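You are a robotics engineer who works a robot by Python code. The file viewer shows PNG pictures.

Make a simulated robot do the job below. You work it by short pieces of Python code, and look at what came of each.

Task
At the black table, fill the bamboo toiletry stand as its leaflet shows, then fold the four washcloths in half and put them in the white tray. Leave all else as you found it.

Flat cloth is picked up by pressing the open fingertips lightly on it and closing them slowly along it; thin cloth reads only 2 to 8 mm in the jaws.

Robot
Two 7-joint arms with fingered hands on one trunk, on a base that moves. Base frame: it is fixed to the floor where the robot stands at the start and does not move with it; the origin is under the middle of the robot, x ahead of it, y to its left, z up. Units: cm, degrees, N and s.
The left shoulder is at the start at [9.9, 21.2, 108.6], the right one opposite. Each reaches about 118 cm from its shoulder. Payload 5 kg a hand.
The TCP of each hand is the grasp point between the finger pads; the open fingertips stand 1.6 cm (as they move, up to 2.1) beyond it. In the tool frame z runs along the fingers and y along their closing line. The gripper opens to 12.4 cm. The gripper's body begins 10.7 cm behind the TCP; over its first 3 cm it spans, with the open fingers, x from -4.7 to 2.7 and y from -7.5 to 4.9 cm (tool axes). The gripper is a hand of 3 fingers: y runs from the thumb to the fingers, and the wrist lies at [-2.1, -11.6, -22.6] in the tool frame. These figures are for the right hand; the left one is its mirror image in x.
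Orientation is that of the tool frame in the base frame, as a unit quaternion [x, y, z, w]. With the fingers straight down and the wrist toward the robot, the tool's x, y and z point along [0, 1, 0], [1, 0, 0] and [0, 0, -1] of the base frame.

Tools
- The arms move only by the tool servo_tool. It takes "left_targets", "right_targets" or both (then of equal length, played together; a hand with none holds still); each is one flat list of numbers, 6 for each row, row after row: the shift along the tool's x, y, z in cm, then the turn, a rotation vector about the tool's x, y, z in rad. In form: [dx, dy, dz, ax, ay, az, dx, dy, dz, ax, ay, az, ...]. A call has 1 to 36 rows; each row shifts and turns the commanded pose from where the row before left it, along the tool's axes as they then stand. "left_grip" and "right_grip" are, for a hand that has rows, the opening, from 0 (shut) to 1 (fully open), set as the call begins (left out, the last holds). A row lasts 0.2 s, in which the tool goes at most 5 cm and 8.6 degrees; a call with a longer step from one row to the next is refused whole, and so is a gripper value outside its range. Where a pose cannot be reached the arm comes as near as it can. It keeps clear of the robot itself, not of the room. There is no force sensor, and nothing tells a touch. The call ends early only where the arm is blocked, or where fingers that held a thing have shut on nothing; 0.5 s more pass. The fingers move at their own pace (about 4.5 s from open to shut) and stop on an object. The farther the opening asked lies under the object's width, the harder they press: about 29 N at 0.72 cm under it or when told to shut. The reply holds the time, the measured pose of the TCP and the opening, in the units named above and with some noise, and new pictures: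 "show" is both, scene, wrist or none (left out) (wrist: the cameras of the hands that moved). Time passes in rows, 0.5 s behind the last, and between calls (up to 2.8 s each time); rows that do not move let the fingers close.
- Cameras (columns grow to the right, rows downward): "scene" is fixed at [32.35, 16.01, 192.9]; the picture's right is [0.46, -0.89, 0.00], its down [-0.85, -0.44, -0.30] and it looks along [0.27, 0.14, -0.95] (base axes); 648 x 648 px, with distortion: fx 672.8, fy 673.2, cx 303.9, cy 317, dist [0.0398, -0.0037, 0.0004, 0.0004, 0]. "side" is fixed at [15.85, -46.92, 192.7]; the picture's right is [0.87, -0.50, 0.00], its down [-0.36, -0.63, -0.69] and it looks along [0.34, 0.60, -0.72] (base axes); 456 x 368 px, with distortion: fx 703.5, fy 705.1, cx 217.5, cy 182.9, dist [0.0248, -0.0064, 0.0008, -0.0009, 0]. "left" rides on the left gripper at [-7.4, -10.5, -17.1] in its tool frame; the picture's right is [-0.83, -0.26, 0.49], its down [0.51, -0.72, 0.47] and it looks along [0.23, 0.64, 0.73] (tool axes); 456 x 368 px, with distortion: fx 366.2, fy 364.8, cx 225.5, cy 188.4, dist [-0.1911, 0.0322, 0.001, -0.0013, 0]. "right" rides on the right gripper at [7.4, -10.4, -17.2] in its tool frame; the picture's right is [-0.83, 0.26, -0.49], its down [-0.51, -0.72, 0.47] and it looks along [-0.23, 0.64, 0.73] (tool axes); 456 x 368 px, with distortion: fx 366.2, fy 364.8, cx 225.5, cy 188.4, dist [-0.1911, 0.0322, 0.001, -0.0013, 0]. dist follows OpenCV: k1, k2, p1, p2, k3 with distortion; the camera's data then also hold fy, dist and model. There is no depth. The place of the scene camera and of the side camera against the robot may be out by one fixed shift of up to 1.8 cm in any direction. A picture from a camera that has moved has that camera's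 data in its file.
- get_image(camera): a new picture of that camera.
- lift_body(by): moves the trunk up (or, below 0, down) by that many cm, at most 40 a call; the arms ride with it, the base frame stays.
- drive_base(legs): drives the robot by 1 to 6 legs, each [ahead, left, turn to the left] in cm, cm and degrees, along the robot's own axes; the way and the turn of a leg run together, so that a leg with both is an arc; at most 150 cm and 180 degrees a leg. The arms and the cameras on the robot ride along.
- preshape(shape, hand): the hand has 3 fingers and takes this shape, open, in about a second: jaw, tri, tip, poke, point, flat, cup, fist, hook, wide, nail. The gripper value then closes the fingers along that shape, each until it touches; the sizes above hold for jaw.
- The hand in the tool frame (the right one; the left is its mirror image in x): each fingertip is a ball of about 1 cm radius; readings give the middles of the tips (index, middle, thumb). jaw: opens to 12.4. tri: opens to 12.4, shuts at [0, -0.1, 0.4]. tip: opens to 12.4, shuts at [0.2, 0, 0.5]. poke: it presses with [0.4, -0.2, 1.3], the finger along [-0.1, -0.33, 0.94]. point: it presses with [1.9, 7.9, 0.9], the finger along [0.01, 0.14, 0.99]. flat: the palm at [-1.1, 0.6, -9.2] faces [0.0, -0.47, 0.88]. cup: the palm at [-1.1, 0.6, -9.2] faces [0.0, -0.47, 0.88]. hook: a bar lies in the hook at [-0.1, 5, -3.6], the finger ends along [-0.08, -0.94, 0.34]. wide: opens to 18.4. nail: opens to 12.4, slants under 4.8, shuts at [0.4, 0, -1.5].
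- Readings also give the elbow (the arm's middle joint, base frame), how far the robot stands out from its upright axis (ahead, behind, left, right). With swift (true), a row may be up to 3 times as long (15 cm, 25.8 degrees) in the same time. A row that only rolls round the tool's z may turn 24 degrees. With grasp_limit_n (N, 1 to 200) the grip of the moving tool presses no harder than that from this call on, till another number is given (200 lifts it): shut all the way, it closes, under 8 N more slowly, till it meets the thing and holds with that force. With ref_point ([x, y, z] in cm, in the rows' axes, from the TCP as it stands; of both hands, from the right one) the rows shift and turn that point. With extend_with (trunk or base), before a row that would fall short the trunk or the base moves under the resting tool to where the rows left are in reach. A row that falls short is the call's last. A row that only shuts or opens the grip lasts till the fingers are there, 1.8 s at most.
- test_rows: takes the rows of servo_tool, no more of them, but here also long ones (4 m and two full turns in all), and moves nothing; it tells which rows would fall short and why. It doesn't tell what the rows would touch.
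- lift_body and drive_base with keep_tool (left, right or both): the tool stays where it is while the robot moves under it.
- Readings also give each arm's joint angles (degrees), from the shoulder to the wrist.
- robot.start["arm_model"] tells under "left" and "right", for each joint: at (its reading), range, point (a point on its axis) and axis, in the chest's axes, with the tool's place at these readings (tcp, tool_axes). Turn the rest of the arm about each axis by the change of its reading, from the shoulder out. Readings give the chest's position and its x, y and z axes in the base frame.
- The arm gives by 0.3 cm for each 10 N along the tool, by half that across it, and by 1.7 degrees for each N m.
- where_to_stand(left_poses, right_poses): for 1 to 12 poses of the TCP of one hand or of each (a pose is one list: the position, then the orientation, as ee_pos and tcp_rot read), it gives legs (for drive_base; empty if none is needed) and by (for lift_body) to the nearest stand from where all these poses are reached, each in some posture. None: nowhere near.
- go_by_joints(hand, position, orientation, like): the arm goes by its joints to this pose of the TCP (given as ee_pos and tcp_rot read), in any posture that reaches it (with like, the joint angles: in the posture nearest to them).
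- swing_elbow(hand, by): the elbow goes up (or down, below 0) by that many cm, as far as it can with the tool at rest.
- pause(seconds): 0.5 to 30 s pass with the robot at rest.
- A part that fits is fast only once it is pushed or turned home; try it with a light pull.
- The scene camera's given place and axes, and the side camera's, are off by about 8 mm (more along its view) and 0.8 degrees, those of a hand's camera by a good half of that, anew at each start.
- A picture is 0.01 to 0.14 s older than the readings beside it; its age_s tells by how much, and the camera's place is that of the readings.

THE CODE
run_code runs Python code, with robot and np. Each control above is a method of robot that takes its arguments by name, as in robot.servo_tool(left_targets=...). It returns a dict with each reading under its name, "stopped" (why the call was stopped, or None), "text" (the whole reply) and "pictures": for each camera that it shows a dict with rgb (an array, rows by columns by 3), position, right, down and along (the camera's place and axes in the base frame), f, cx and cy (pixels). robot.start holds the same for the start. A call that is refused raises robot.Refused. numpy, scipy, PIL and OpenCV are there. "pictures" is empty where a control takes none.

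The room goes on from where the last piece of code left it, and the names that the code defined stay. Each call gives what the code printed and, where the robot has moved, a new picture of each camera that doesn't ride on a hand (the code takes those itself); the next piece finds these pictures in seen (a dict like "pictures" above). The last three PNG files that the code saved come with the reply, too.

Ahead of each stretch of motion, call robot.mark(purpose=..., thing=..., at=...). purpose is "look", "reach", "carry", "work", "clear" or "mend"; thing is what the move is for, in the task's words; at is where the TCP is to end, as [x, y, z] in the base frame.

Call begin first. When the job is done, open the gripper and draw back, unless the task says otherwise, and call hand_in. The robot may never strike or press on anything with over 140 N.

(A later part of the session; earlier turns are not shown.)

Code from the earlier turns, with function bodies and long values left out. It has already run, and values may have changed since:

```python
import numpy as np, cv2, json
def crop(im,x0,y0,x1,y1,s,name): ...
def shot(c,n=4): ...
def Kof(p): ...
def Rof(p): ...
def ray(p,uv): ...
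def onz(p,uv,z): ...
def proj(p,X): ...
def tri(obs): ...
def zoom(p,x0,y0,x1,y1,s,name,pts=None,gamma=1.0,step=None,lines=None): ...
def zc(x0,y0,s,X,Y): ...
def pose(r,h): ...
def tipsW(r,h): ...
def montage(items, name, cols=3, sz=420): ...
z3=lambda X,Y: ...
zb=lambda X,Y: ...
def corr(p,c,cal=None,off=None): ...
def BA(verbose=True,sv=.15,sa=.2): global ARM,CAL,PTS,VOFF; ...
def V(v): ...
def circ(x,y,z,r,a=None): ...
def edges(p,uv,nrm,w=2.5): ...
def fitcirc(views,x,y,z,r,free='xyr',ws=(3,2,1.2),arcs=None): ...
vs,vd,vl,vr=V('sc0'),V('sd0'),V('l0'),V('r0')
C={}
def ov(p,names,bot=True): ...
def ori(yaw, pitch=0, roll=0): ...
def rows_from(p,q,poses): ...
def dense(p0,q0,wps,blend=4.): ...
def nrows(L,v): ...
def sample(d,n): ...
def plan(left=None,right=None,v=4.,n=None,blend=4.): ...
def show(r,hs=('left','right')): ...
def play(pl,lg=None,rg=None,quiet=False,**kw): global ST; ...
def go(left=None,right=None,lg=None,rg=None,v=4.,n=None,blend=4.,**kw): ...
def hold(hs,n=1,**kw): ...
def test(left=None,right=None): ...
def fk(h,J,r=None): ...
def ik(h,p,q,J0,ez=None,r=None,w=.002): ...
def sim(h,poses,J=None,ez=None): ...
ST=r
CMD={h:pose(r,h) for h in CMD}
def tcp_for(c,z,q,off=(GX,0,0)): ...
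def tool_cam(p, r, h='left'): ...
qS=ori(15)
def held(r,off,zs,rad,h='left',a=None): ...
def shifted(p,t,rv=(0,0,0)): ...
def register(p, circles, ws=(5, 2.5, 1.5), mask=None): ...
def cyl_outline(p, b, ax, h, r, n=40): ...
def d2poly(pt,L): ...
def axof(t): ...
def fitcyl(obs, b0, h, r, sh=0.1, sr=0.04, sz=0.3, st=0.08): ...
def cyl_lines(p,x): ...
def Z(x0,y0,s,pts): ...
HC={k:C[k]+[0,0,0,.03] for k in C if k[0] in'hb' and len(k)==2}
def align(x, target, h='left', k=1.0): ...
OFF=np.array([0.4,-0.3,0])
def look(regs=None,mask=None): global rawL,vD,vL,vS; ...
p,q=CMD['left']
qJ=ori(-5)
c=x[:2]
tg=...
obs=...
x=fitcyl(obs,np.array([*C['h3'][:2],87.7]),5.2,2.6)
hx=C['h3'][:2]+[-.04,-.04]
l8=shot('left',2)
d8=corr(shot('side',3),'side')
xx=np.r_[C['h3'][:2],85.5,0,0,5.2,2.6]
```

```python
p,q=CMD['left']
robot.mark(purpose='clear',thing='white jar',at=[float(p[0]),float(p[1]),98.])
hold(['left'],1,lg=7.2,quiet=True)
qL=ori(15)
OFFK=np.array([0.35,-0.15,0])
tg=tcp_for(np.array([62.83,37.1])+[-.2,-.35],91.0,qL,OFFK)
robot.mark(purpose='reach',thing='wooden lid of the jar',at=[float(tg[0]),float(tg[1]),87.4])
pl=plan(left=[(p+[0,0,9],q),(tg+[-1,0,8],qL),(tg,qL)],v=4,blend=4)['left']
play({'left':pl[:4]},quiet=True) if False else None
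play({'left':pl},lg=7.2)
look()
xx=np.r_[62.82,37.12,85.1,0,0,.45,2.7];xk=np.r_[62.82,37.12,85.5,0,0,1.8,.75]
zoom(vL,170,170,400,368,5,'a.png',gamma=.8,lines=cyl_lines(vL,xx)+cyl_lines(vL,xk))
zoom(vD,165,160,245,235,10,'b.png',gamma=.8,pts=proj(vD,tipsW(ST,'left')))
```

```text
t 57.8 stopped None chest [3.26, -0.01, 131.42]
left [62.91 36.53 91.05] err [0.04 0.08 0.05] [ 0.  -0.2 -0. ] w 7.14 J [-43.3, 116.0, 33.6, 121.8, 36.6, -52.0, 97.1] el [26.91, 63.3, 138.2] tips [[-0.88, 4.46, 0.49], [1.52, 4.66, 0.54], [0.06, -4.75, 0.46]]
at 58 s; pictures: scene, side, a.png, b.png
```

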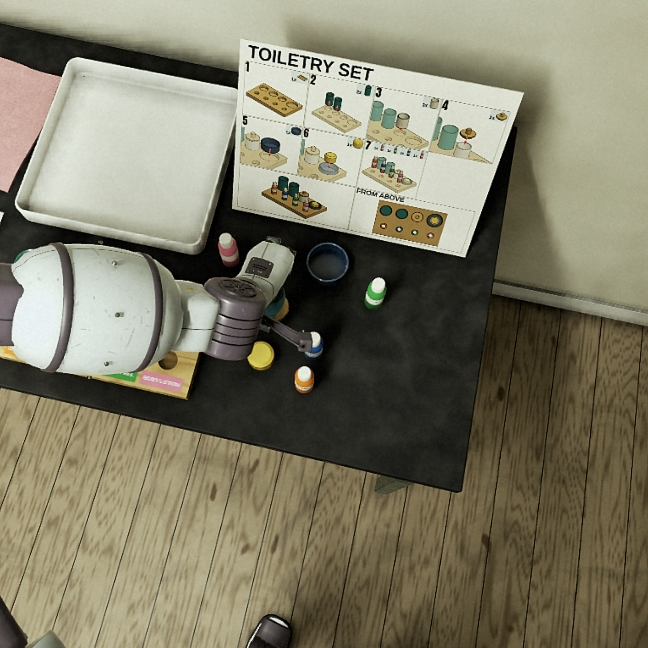

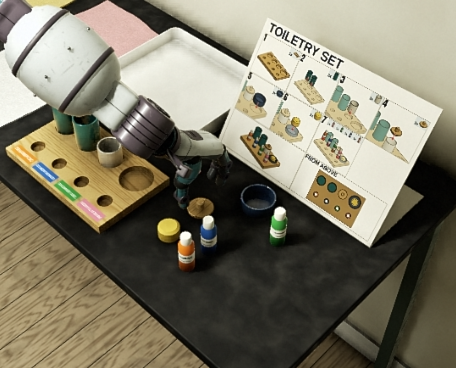

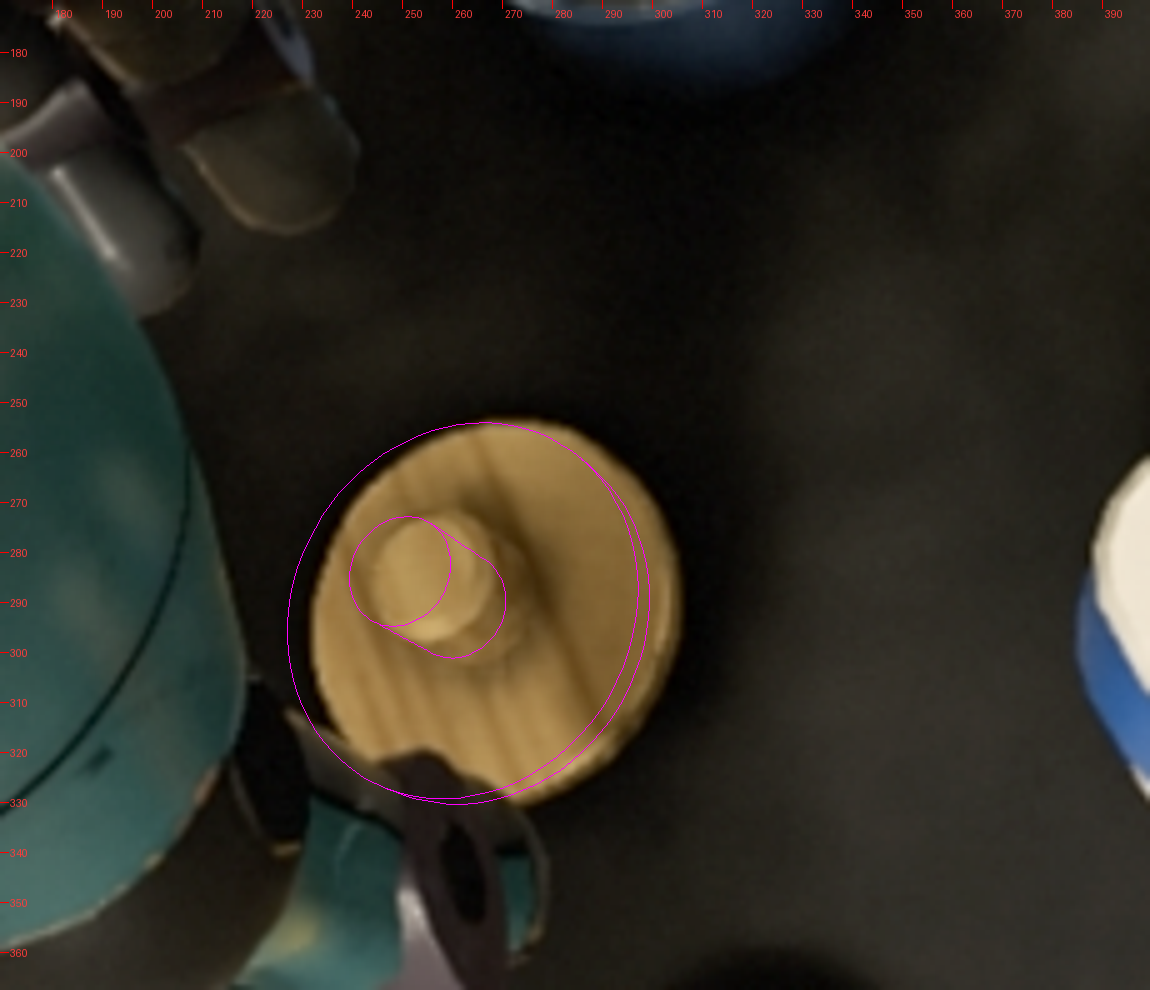

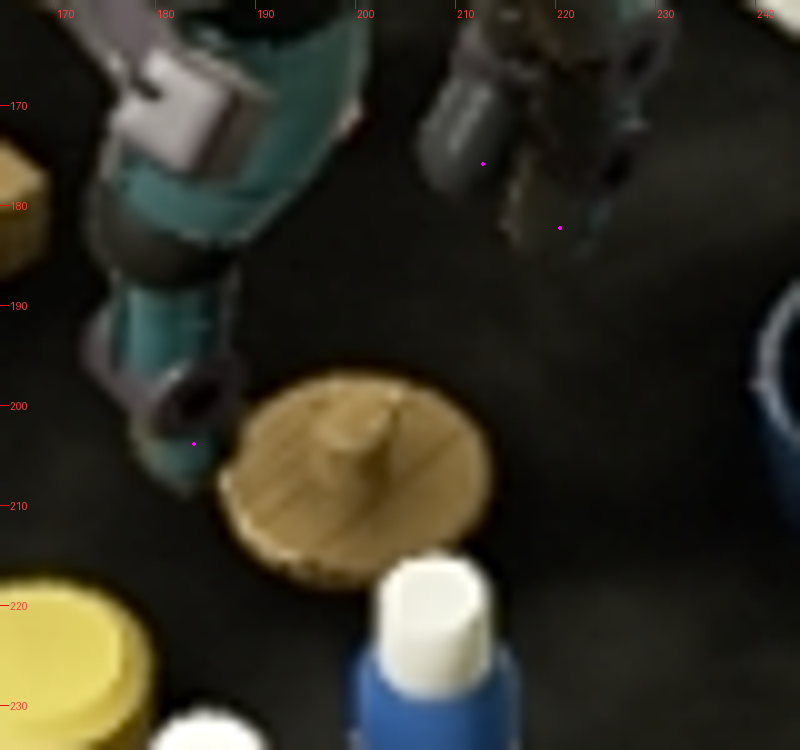

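```python
obs=[(vL,'rim',Z(170,170,5,[(510,418),(440,436),(370,487),(325,560),(311,630),(322,700),(350,745)]),.7),
(vL,'out',Z(170,170,5,[(630,470),(668,530),(683,600),(668,680),(630,745),(570,790),(525,803)]),.7)]
x=fitcyl(obs,np.array([62.7,36.7,85.35]),.45,2.7,st=.005,sz=.3)
print(onz(vL,zc(170,170,5,421,566),x[2]+2.2))
c=x[:2]
go(left=[(tcp_for(c,87.5,qL,OFFK),qL)],lg=3.4,n=5)
hold(['left'],1,lg=0,grasp_limit_n=10)
l9=shot('left',3);zoom(l9,170,170,400,368,5,'a.png',gamma=.7)
```

```text
bottom [62.62 36.57 85.37] +- [0.08 0.1  0.24] tilt deg [-0. -0.] +- [0.3 0.3] h,r [0.46 2.7 ] rms 0.33
[62.71832102 36.67831173 87.57295629]
t 59.3 stopped None chest [3.27, -0.0, 131.41]
left [63.   36.41 87.59] err [0.14 0.14 0.09] [-0.  -0.3 -0. ] w 3.36 J [-48.1, 117.6, 34.2, 119.8, 32.3, -50.7, 101.1] el [28.5, 62.61, 136.8] tips [[-0.81, 2.57, 0.51], [1.53, 2.7, 0.53], [-0.01, -2.74, 0.32]]
t 61.0 stopped None chest [3.27, -0.0, 131.41]
left [62.98 36.41 87.58] err [0.12 0.14 0.08] [-0.  -0.3 -0. ] w 0.8 J [-48.1, 117.6, 34.2, 119.8, 32.3, -50.7, 101.1] el [28.5, 62.61, 136.8] tips [[-0.95, 0.96, 0.47], [1.64, 1.24, 0.5], [0.02, -1.45, 0.27]]
at 61 s; pictures: scene, side, a.png
```

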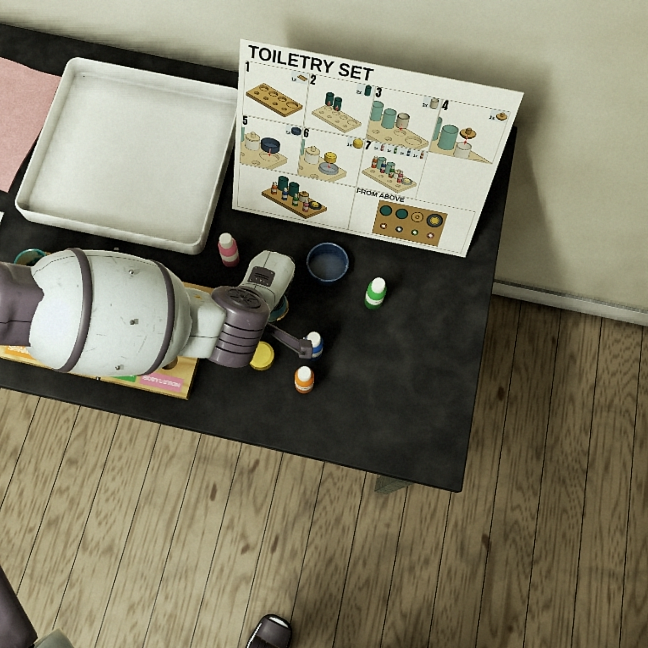

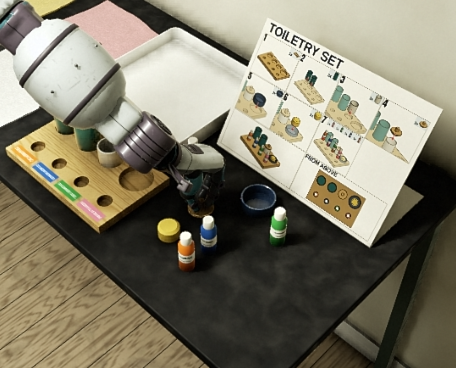

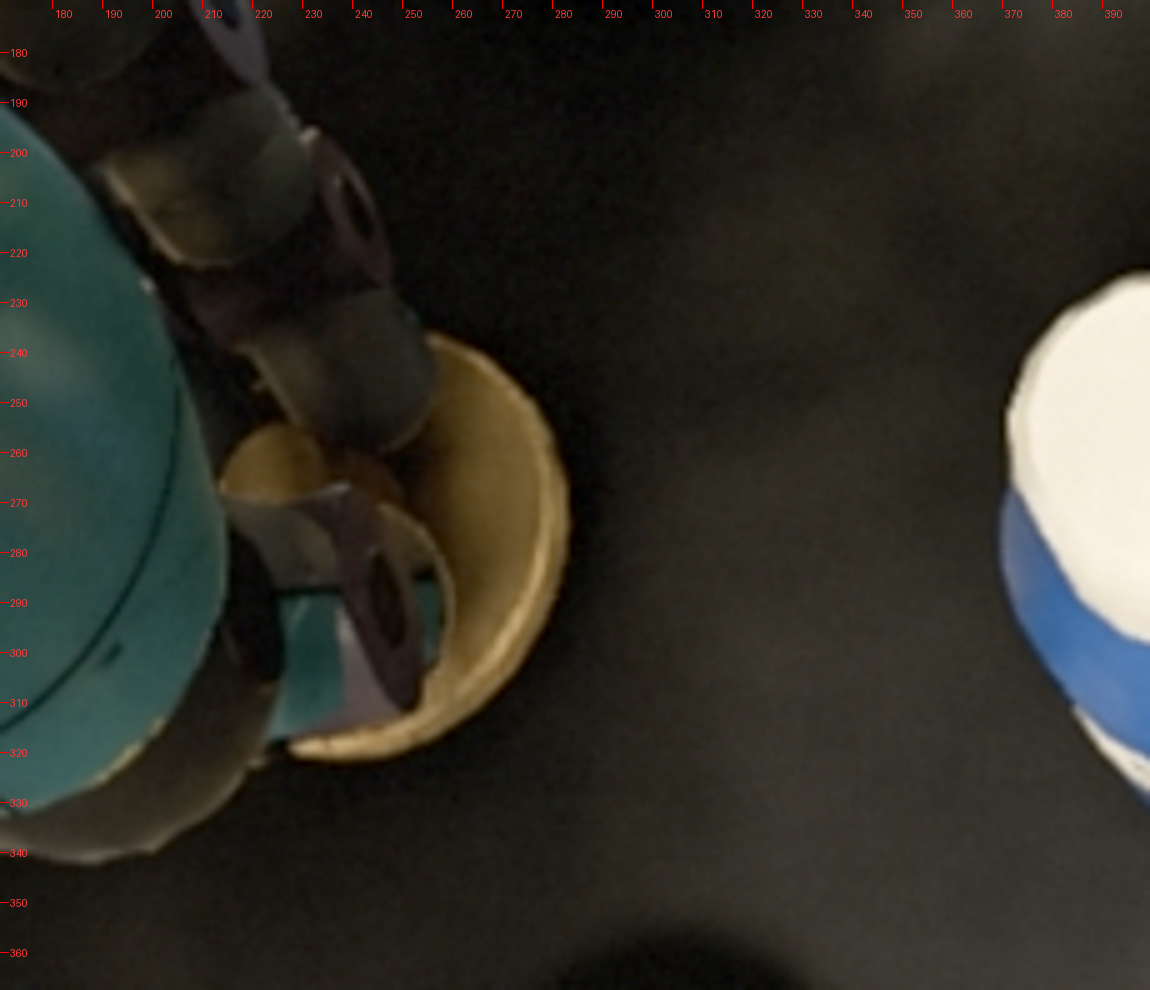

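```python
p0=CMD['left'][0]
tg=tcp_for(C['h3'][:2]+[0,-.3],94.8,qS,[0.3,0,0])
robot.mark(purpose='carry',thing='wooden lid of the jar',at=[float(tg[0]),float(tg[1]),93.2])
go(left=[(p0+[0,0,11.5],qL),(tg+[0,0,4],qS),(tg,qS)],v=3.5,blend=4)
look(('h4','b4','b3'),lambda uv:uv[:,0]>310)
xx=np.r_[C['h3'][:2],92.2,0,0,.46,2.7];xj=np.r_[C['h3'][:2],85.5,0,0,5.2,2.58]
zoom(vL,170,170,400,368,5,'a.png',gamma=.8,lines=cyl_lines(vL,xx)+cyl_lines(vL,xj))
zoom(vD,70,100,160,180,10,'b.png',gamma=.8,lines=cyl_lines(vD,xx)+cyl_lines(vD,xj))
zoom(vS,80,245,170,335,10,'c.png',gamma=.8,lines=cyl_lines(vS,xx)+cyl_lines(vS,xj))
```

```text
t 64.3 stopped None chest [3.24, 0.02, 131.51]
left [52.68 57.51 94.8 ] err [0.05 0.17 0.  ] [-0.1 -0.1  0.1] w 0.56 J [-22.0, 70.4, 35.2, 120.3, 50.9, -59.6, 39.2] el [-2.08, 66.9, 118.4] tips [[-0.78, 1.03, 0.48], [1.64, 1.24, 0.5], [-0.2, -1.52, 0.43]]
reg [0.06 0.22 0.07] [-0.12  0.03  0.45] n 81 med 0.25
at 64 s; pictures: scene, side, a.png, b.png, c.png
```

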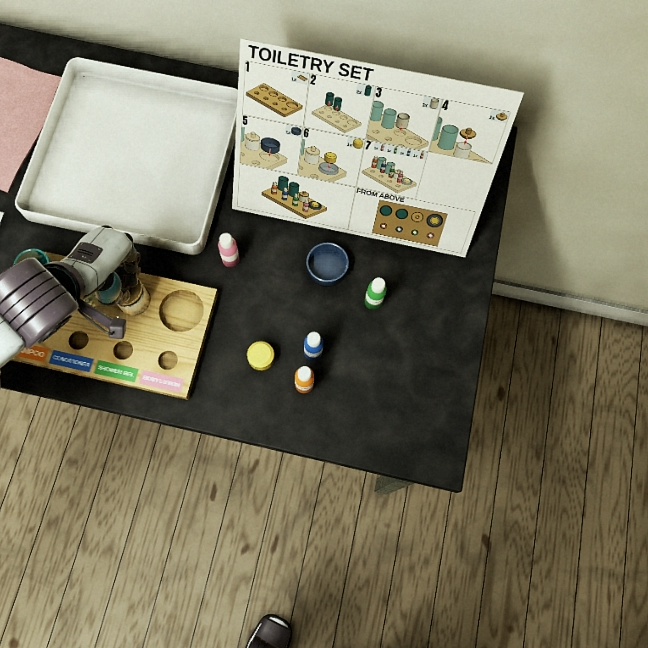

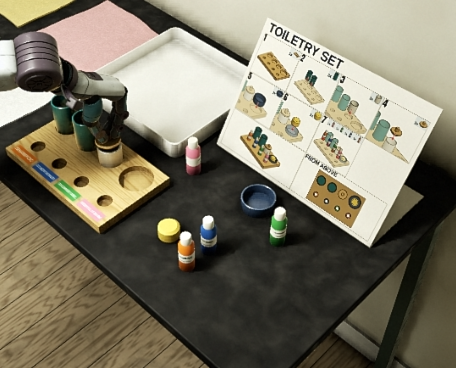

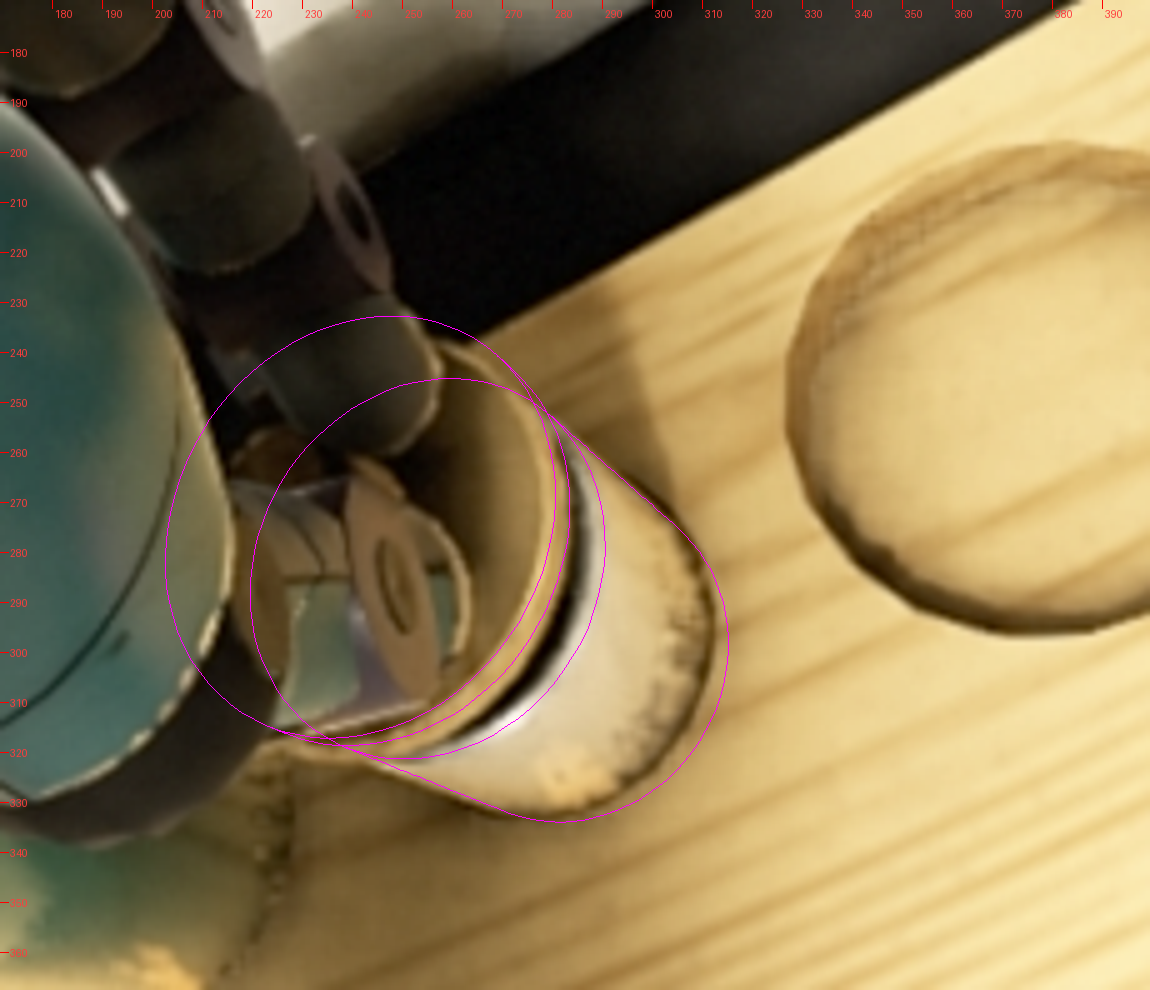

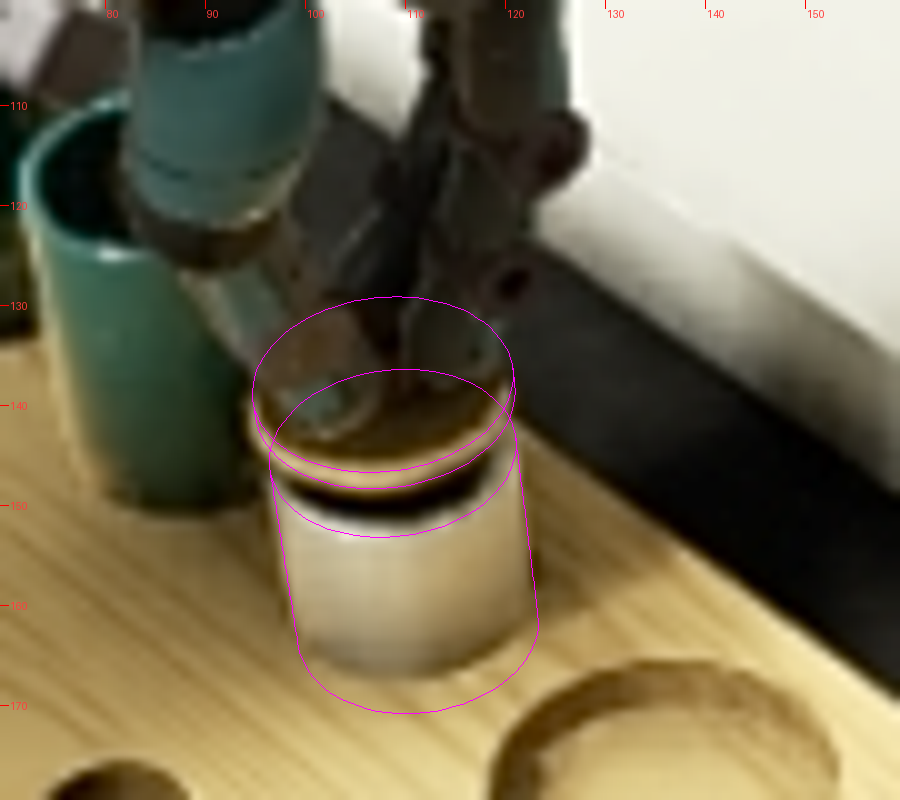

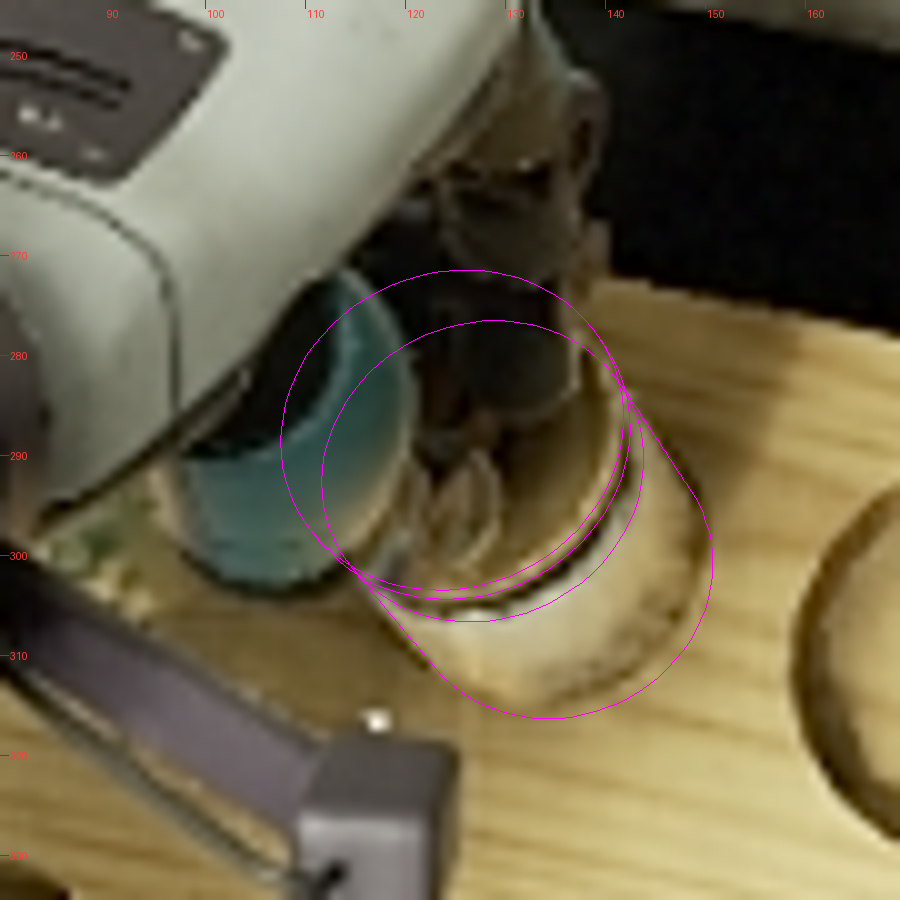

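```python
p,q=CMD['left']
go(left=[(p+[.1,.03,-.5],q),(p+[.1,.03,-1.65],q)],v=.7,blend=.3)
look()
xx=np.r_[C['h3'][:2],90.7,0,0,.46,2.7]
montage([(vL,260,280,60),(vD,110,148,25,None,cyl_lines(vD,xx)),(vD,110,148,25),(vS,130,295,30,None,cyl_lines(vS,xx))],'a.png',cols=2,sz=500)
```

```text
t 65.8 stopped None chest [3.26, -0.05, 131.41]
left [52.83 57.48 93.42] err [0.1  0.11 0.27] [-0.  -0.3  0.1] w 0.63 J [-22.7, 71.1, 33.7, 119.7, 49.6, -57.5, 40.6] el [-1.93, 67.09, 118.7] tips [[-0.89, 0.9, 0.51], [1.54, 1.11, 0.48], [-0.1, -1.64, 0.32]]
at 66 s; pictures: scene, side, a.png
```

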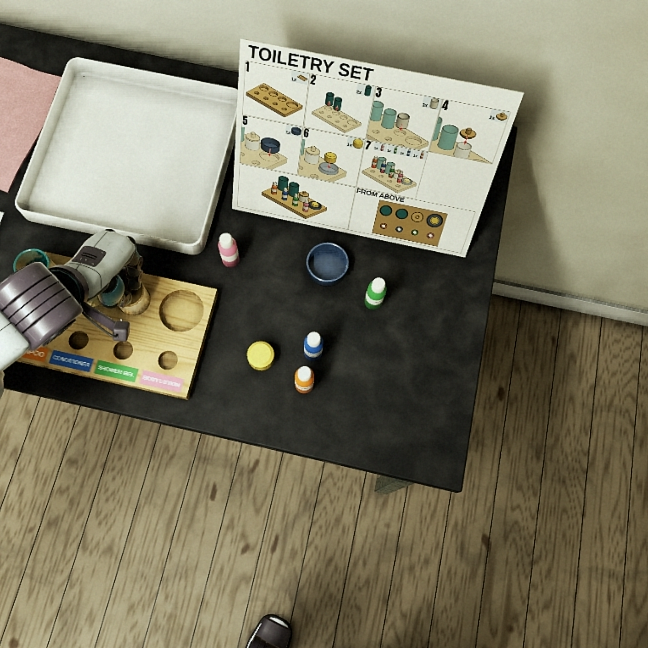

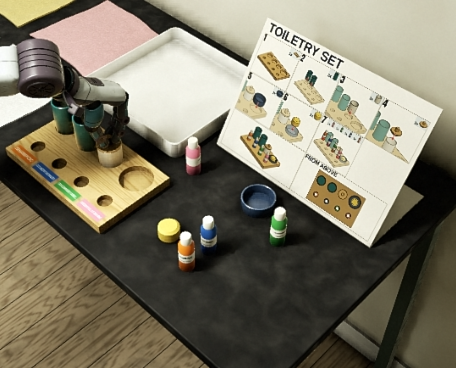

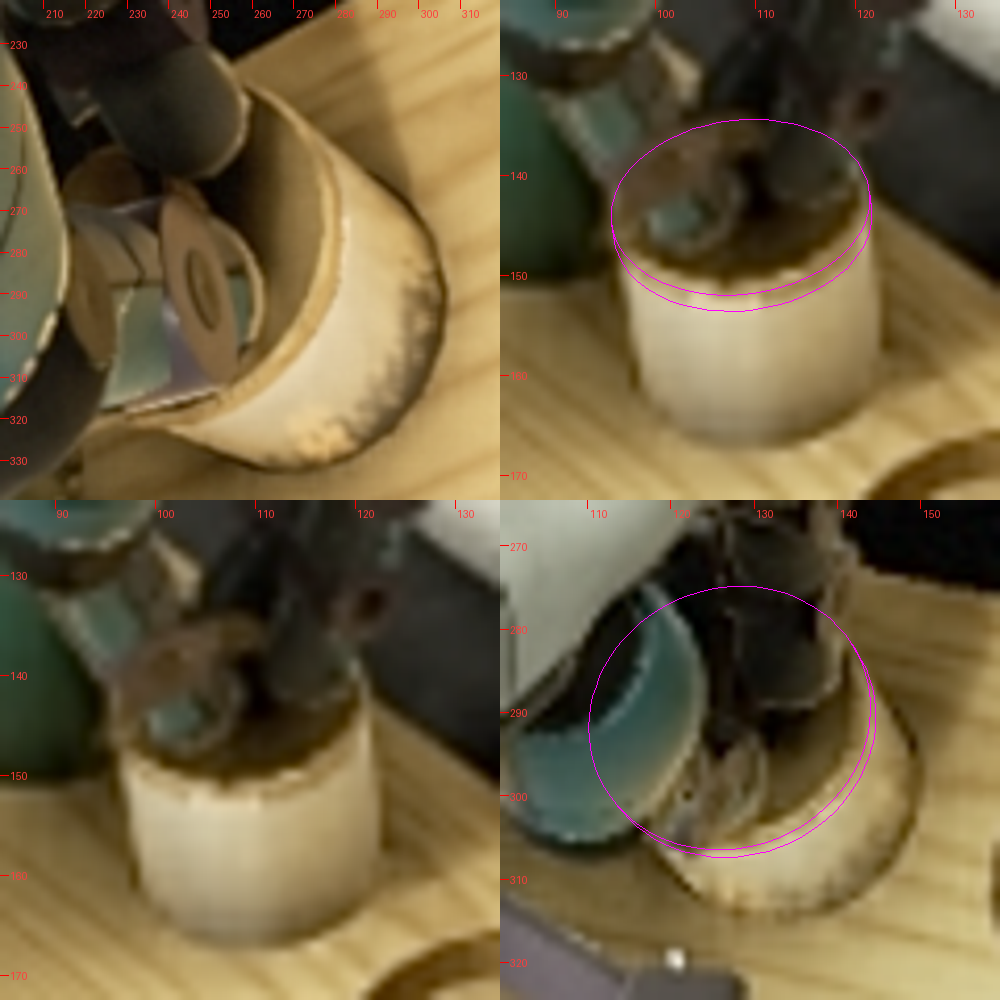

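```python
p,q=CMD['left']
robot.mark(purpose='clear',thing='wooden lid of the jar',at=[float(p[0]),float(p[1]),99.])
hold(['left'],1,lg=3.0,quiet=True)
qD=ori(15)
OFFD=np.array([0.35,-0.2,0])
tg=tcp_for(np.array([73.65,32.42])+[-.2,-.5],91.5,qD,OFFD)
robot.mark(purpose='reach',thing='blue soap dish',at=[float(tg[0]),float(tg[1]),87.1])
go(left=[(p+[0,0,6],q),(tg+[-2,0,8],qD),(tg,qD)],v=3.5,blend=4,lg=9.2)
look()
xx=np.r_[73.45,31.92,85.0,0,0,2.15,3.5]
zoom(vL,170,170,400,368,5,'a.png',gamma=.6,lines=cyl_lines(vL,xx))
xx=np.r_[73.65,32.42,84.75,0,0,2.15,3.5]
zoom(vD,215,150,305,230,10,'b.png',gamma=.7,pts=proj(vD,tipsW(ST,'left')),lines=cyl_lines(vD,xx))
zoom(vD,70,110,160,180,10,'c.png',gamma=.9)
```

```text
t 71.0 stopped None chest [3.26, -0.01, 131.48]
left [73.88 31.89 91.51] err [0.15 0.26 0.01] [ 0.1 -0.1  0.1] w 9.21 J [-47.9, 130.8, 38.2, 107.7, 46.1, -47.2, 97.7] el [36.79, 55.89, 140.41] tips [[-0.81, 5.55, 0.49], [1.59, 5.64, 0.46], [-0.04, -5.7, 0.3]]
at 71 s; pictures: scene, side, a.png, b.png, c.png
```

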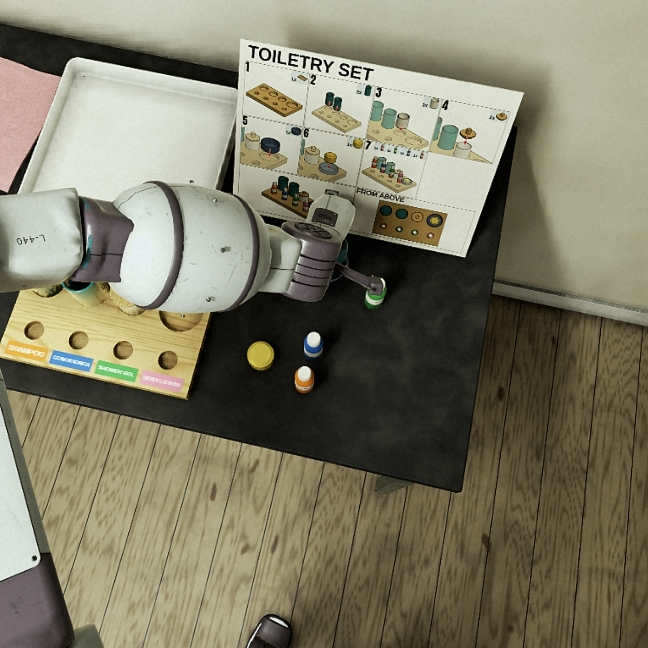

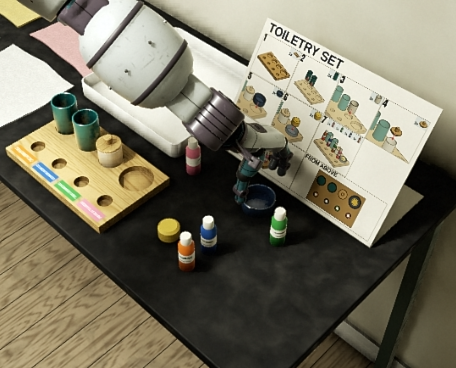

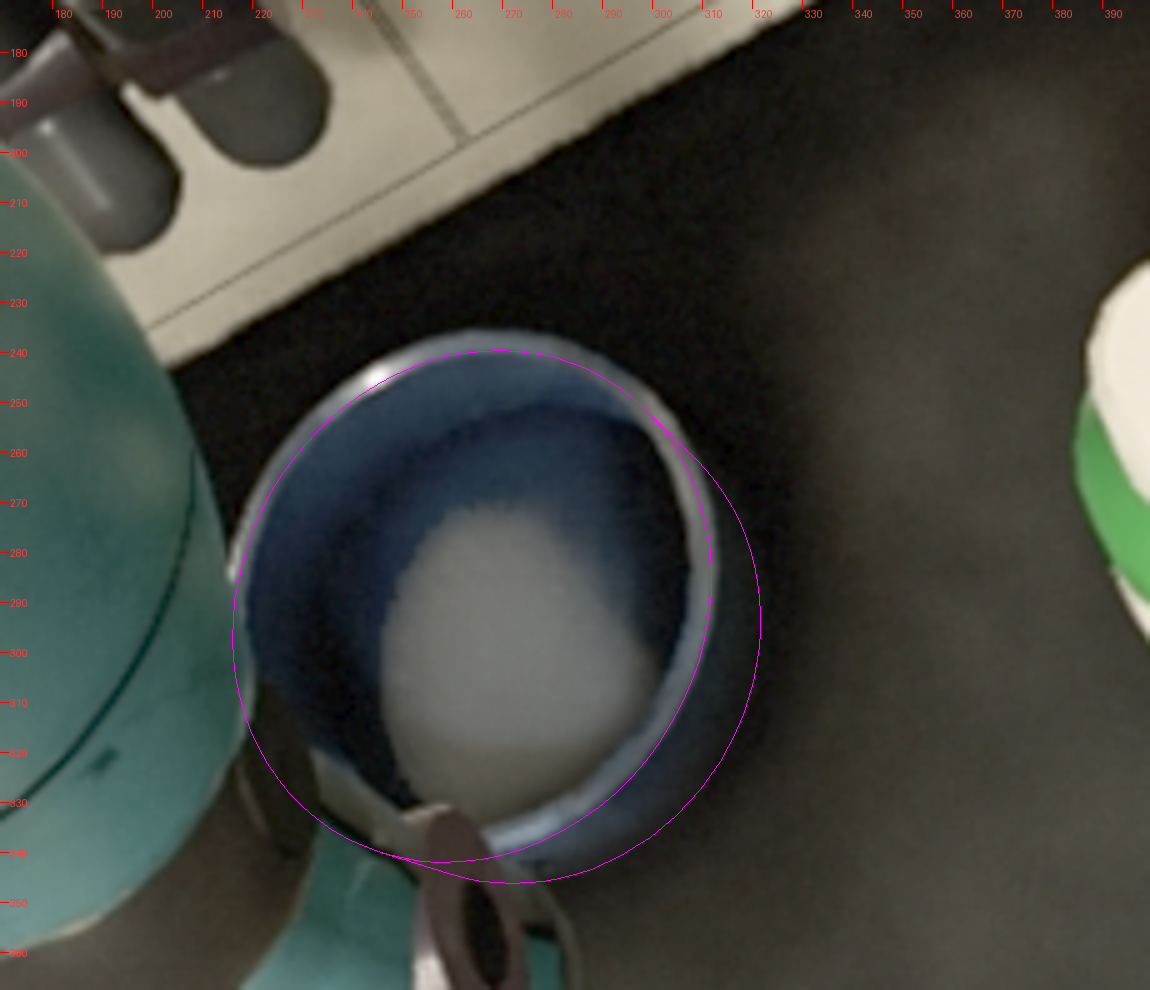

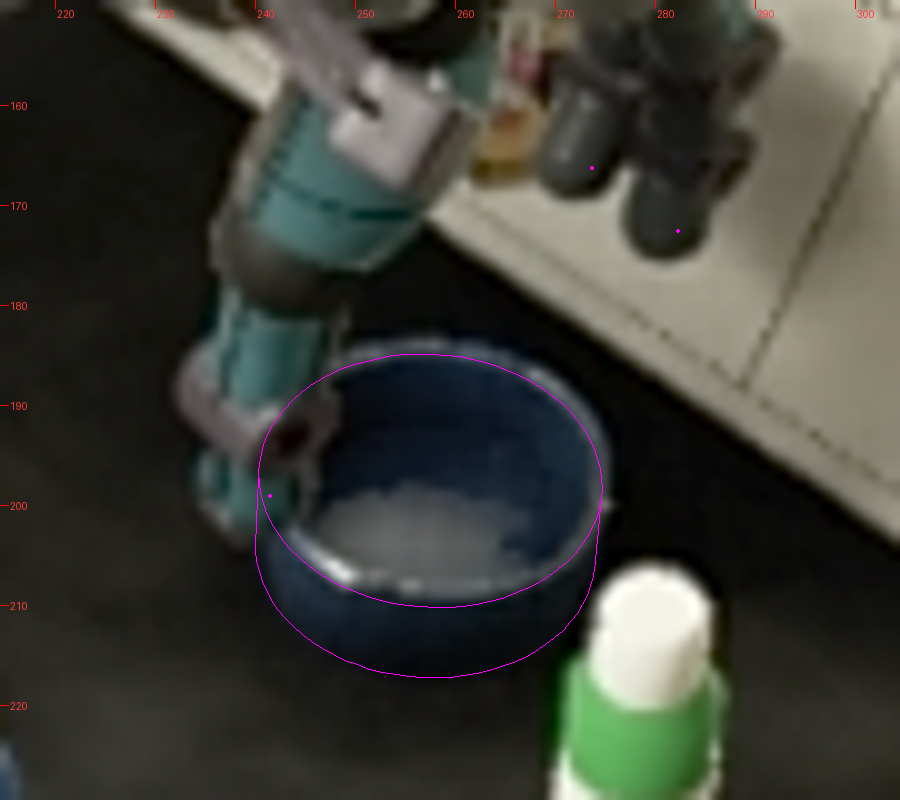

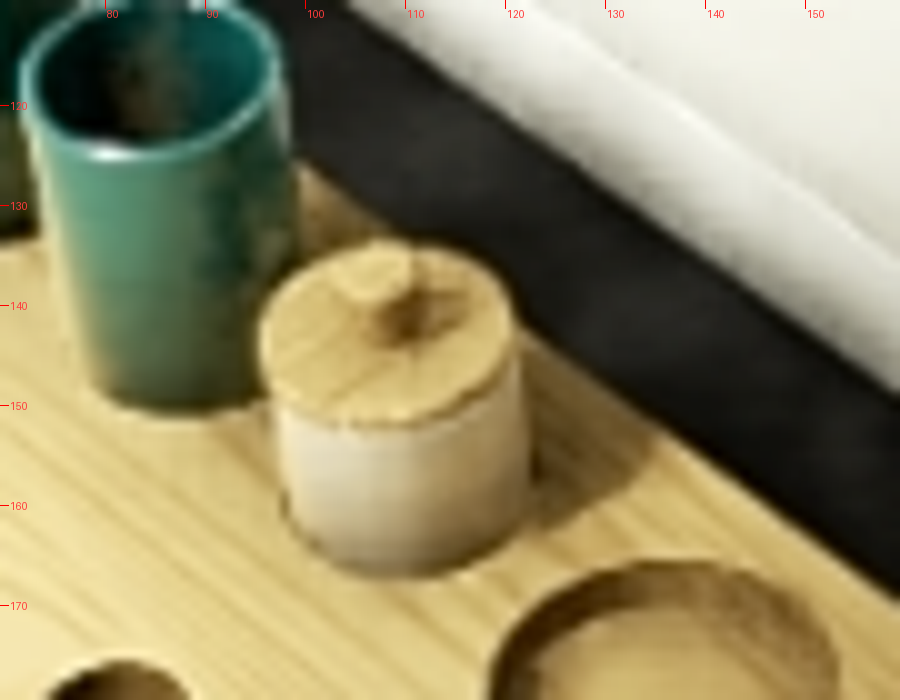

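```python
ow=[(vD,'rim',Z(215,150,10,[(420,338),(500,346),(570,385),(608,455),(590,535),(530,585),(440,601),(360,590),(300,555),(350,348)]),.5),(vD,'bot',Z(215,150,10,[(430,677),(350,662),(520,658),(280,610)]),.8),
(vs,'rim',Z(200,220,5,[(637,111),(690,122),(735,165),(745,215),(722,275),(680,303),(637,311),(575,293),(535,245),(533,190),(570,133)]),.5),(vs,'bot',Z(200,220,5,[(637,331),(590,320),(690,316)]),.7)]
xw=fitcyl(ow,np.array([73.65,32.42,84.75]),2.4,3.52,st=.002,sz=.1,sh=.3,sr=.1)
obs=[(vL,'rim',Z(170,170,5,[(490,328),(570,340),(640,382),(695,455),(720,560),(700,680),(645,770),(580,822),(510,851),(400,351),(310,420),(255,495),(230,560)]),.7)]
x=fitcyl(obs,np.array([73.45,31.9,85.0]),xw[5],xw[6],st=.003,sz=.3,sh=.02,sr=.03)
DH,DR=xw[5],xw[6]
c=x[:2];zr=x[2]+x[5];print('rim',zr)
```

```text
bottom [73.77 32.51 84.81] +- [0.05 0.05 0.1 ] tilt deg [-0. -0.] +- [0.1 0.1] h,r [2.28 3.66] rms 0.52
bottom [73.6  31.92 84.89] +- [0.07 0.08 0.18] tilt deg [-0.  0.] +- [0.2 0.2] h,r [2.28 3.66] rms 0.42
rim 87.17704742088569
at 71 s; pictures: none, as the robot has not moved
```

```python
c=np.array([73.53,31.83])+[-.12,-.2]
go(left=[(tcp_for(c,87.25,qD,OFFD),qD)],lg=8.8,v=2.2)
hold(['left'],1,lg=0,grasp_limit_n=12)
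l9=shot('left',3);zoom(l9,170,170,400,368,4,'a.png',gamma=.6)
```

```text
t 72.2 stopped None chest [3.27, -0.0, 131.48]
left [73.9  31.58 87.26] err [0.21 0.24 0.01] [ 0.1 -0.1  0.1] w 8.93 J [-52.8, 132.1, 38.9, 105.6, 41.7, -46.2, 101.5] el [38.3, 55.08, 138.0] tips [[-0.78, 5.38, 0.46], [1.49, 5.42, 0.52], [0.01, -5.48, 0.45]]
t 73.9 stopped None chest [3.28, -0.01, 131.48]
left [73.88 31.58 87.24] err [ 0.19  0.24 -0.01] [ 0.1 -0.1  0.1] w 6.37 J [-52.8, 132.1, 38.9, 105.6, 41.6, -46.2, 101.5] el [38.19, 55.2, 137.88] tips [[-0.86, 4.05, 0.59], [1.52, 4.06, 0.44], [0.04, -4.43, 0.41]]
at 74 s; pictures: scene, side, a.png
```

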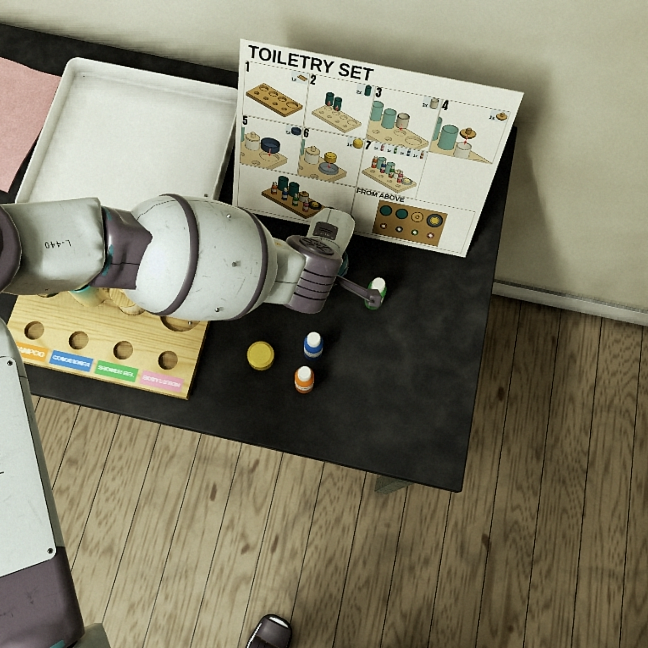

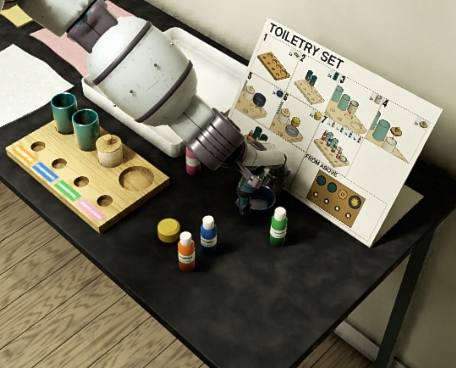

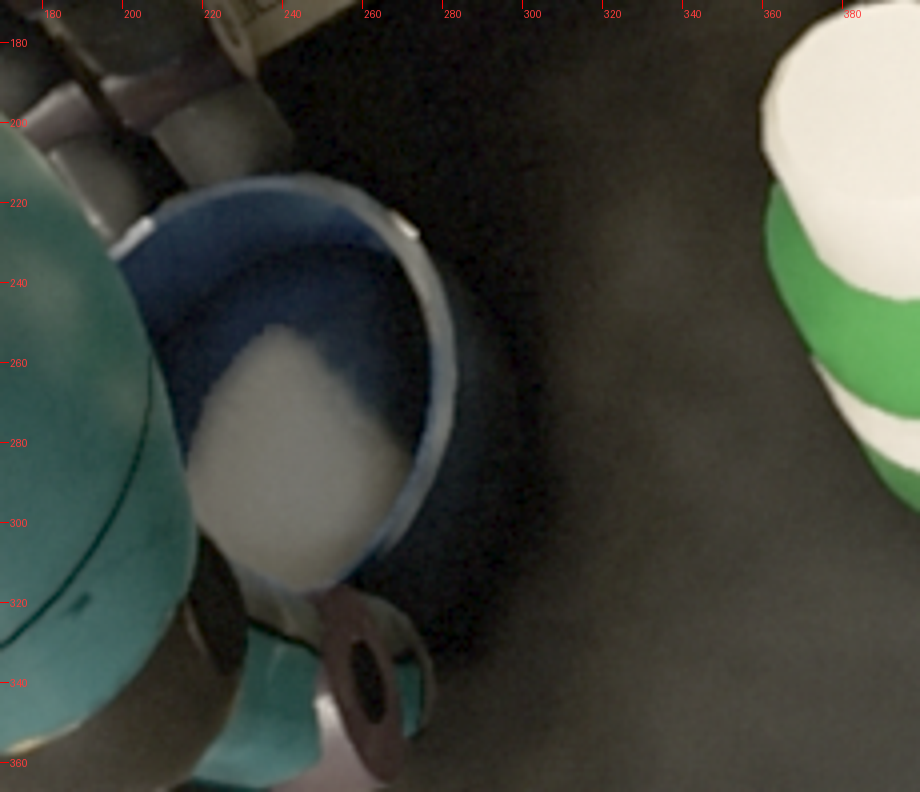

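```python
p0=CMD['left'][0]
tg=tcp_for(C['h4'][:2]+[0,-.3],90.2,qS,[0.3,-0.1,0])
robot.mark(purpose='carry',thing='blue soap dish',at=[float(tg[0]),float(tg[1]),88.5])
go(left=[(p0+[-1,0,11],qD),(tg+[0,-1,8],qS),(tg,qS)],v=3.5,blend=4)
rawL=shot('left');vD=corr(shot('side',5),'side');vS=corr(shot('scene',4),'scene');vL=shifted(corr(rawL,'left'),np.array([0.08,0.25,-.42]),np.radians([-.12,.05,.44]))
xx=np.r_[C['h4'][:2],87.6,0,0,DH,3.6]
zoom(vL,170,170,456,368,4,'a.png',gamma=.8,lines=[proj(vL,circ(*HC[k])) for k in('h4','b4')]+cyl_lines(vL,xx))
zoom(vD,95,125,185,205,10,'b.png',gamma=.8,lines=cyl_lines(vD,xx))
zoom(vS,135,260,225,350,10,'c.png',gamma=.8,lines=cyl_lines(vS,xx))
```

```text
t 77.6 stopped None chest [3.31, -0.02, 131.39]
left [54.9  49.67 90.2 ] err [0.03 0.2  0.  ] [-0.1 -0.1  0.1] w 6.3 J [-21.9, 86.2, 19.2, 123.1, 39.2, -51.6, 65.9] el [6.4, 69.01, 126.89] tips [[-0.86, 4.05, 0.59], [1.48, 4.02, 0.53], [0.04, -4.43, 0.41]]
at 78 s; pictures: scene, side, a.png, b.png, c.png
```

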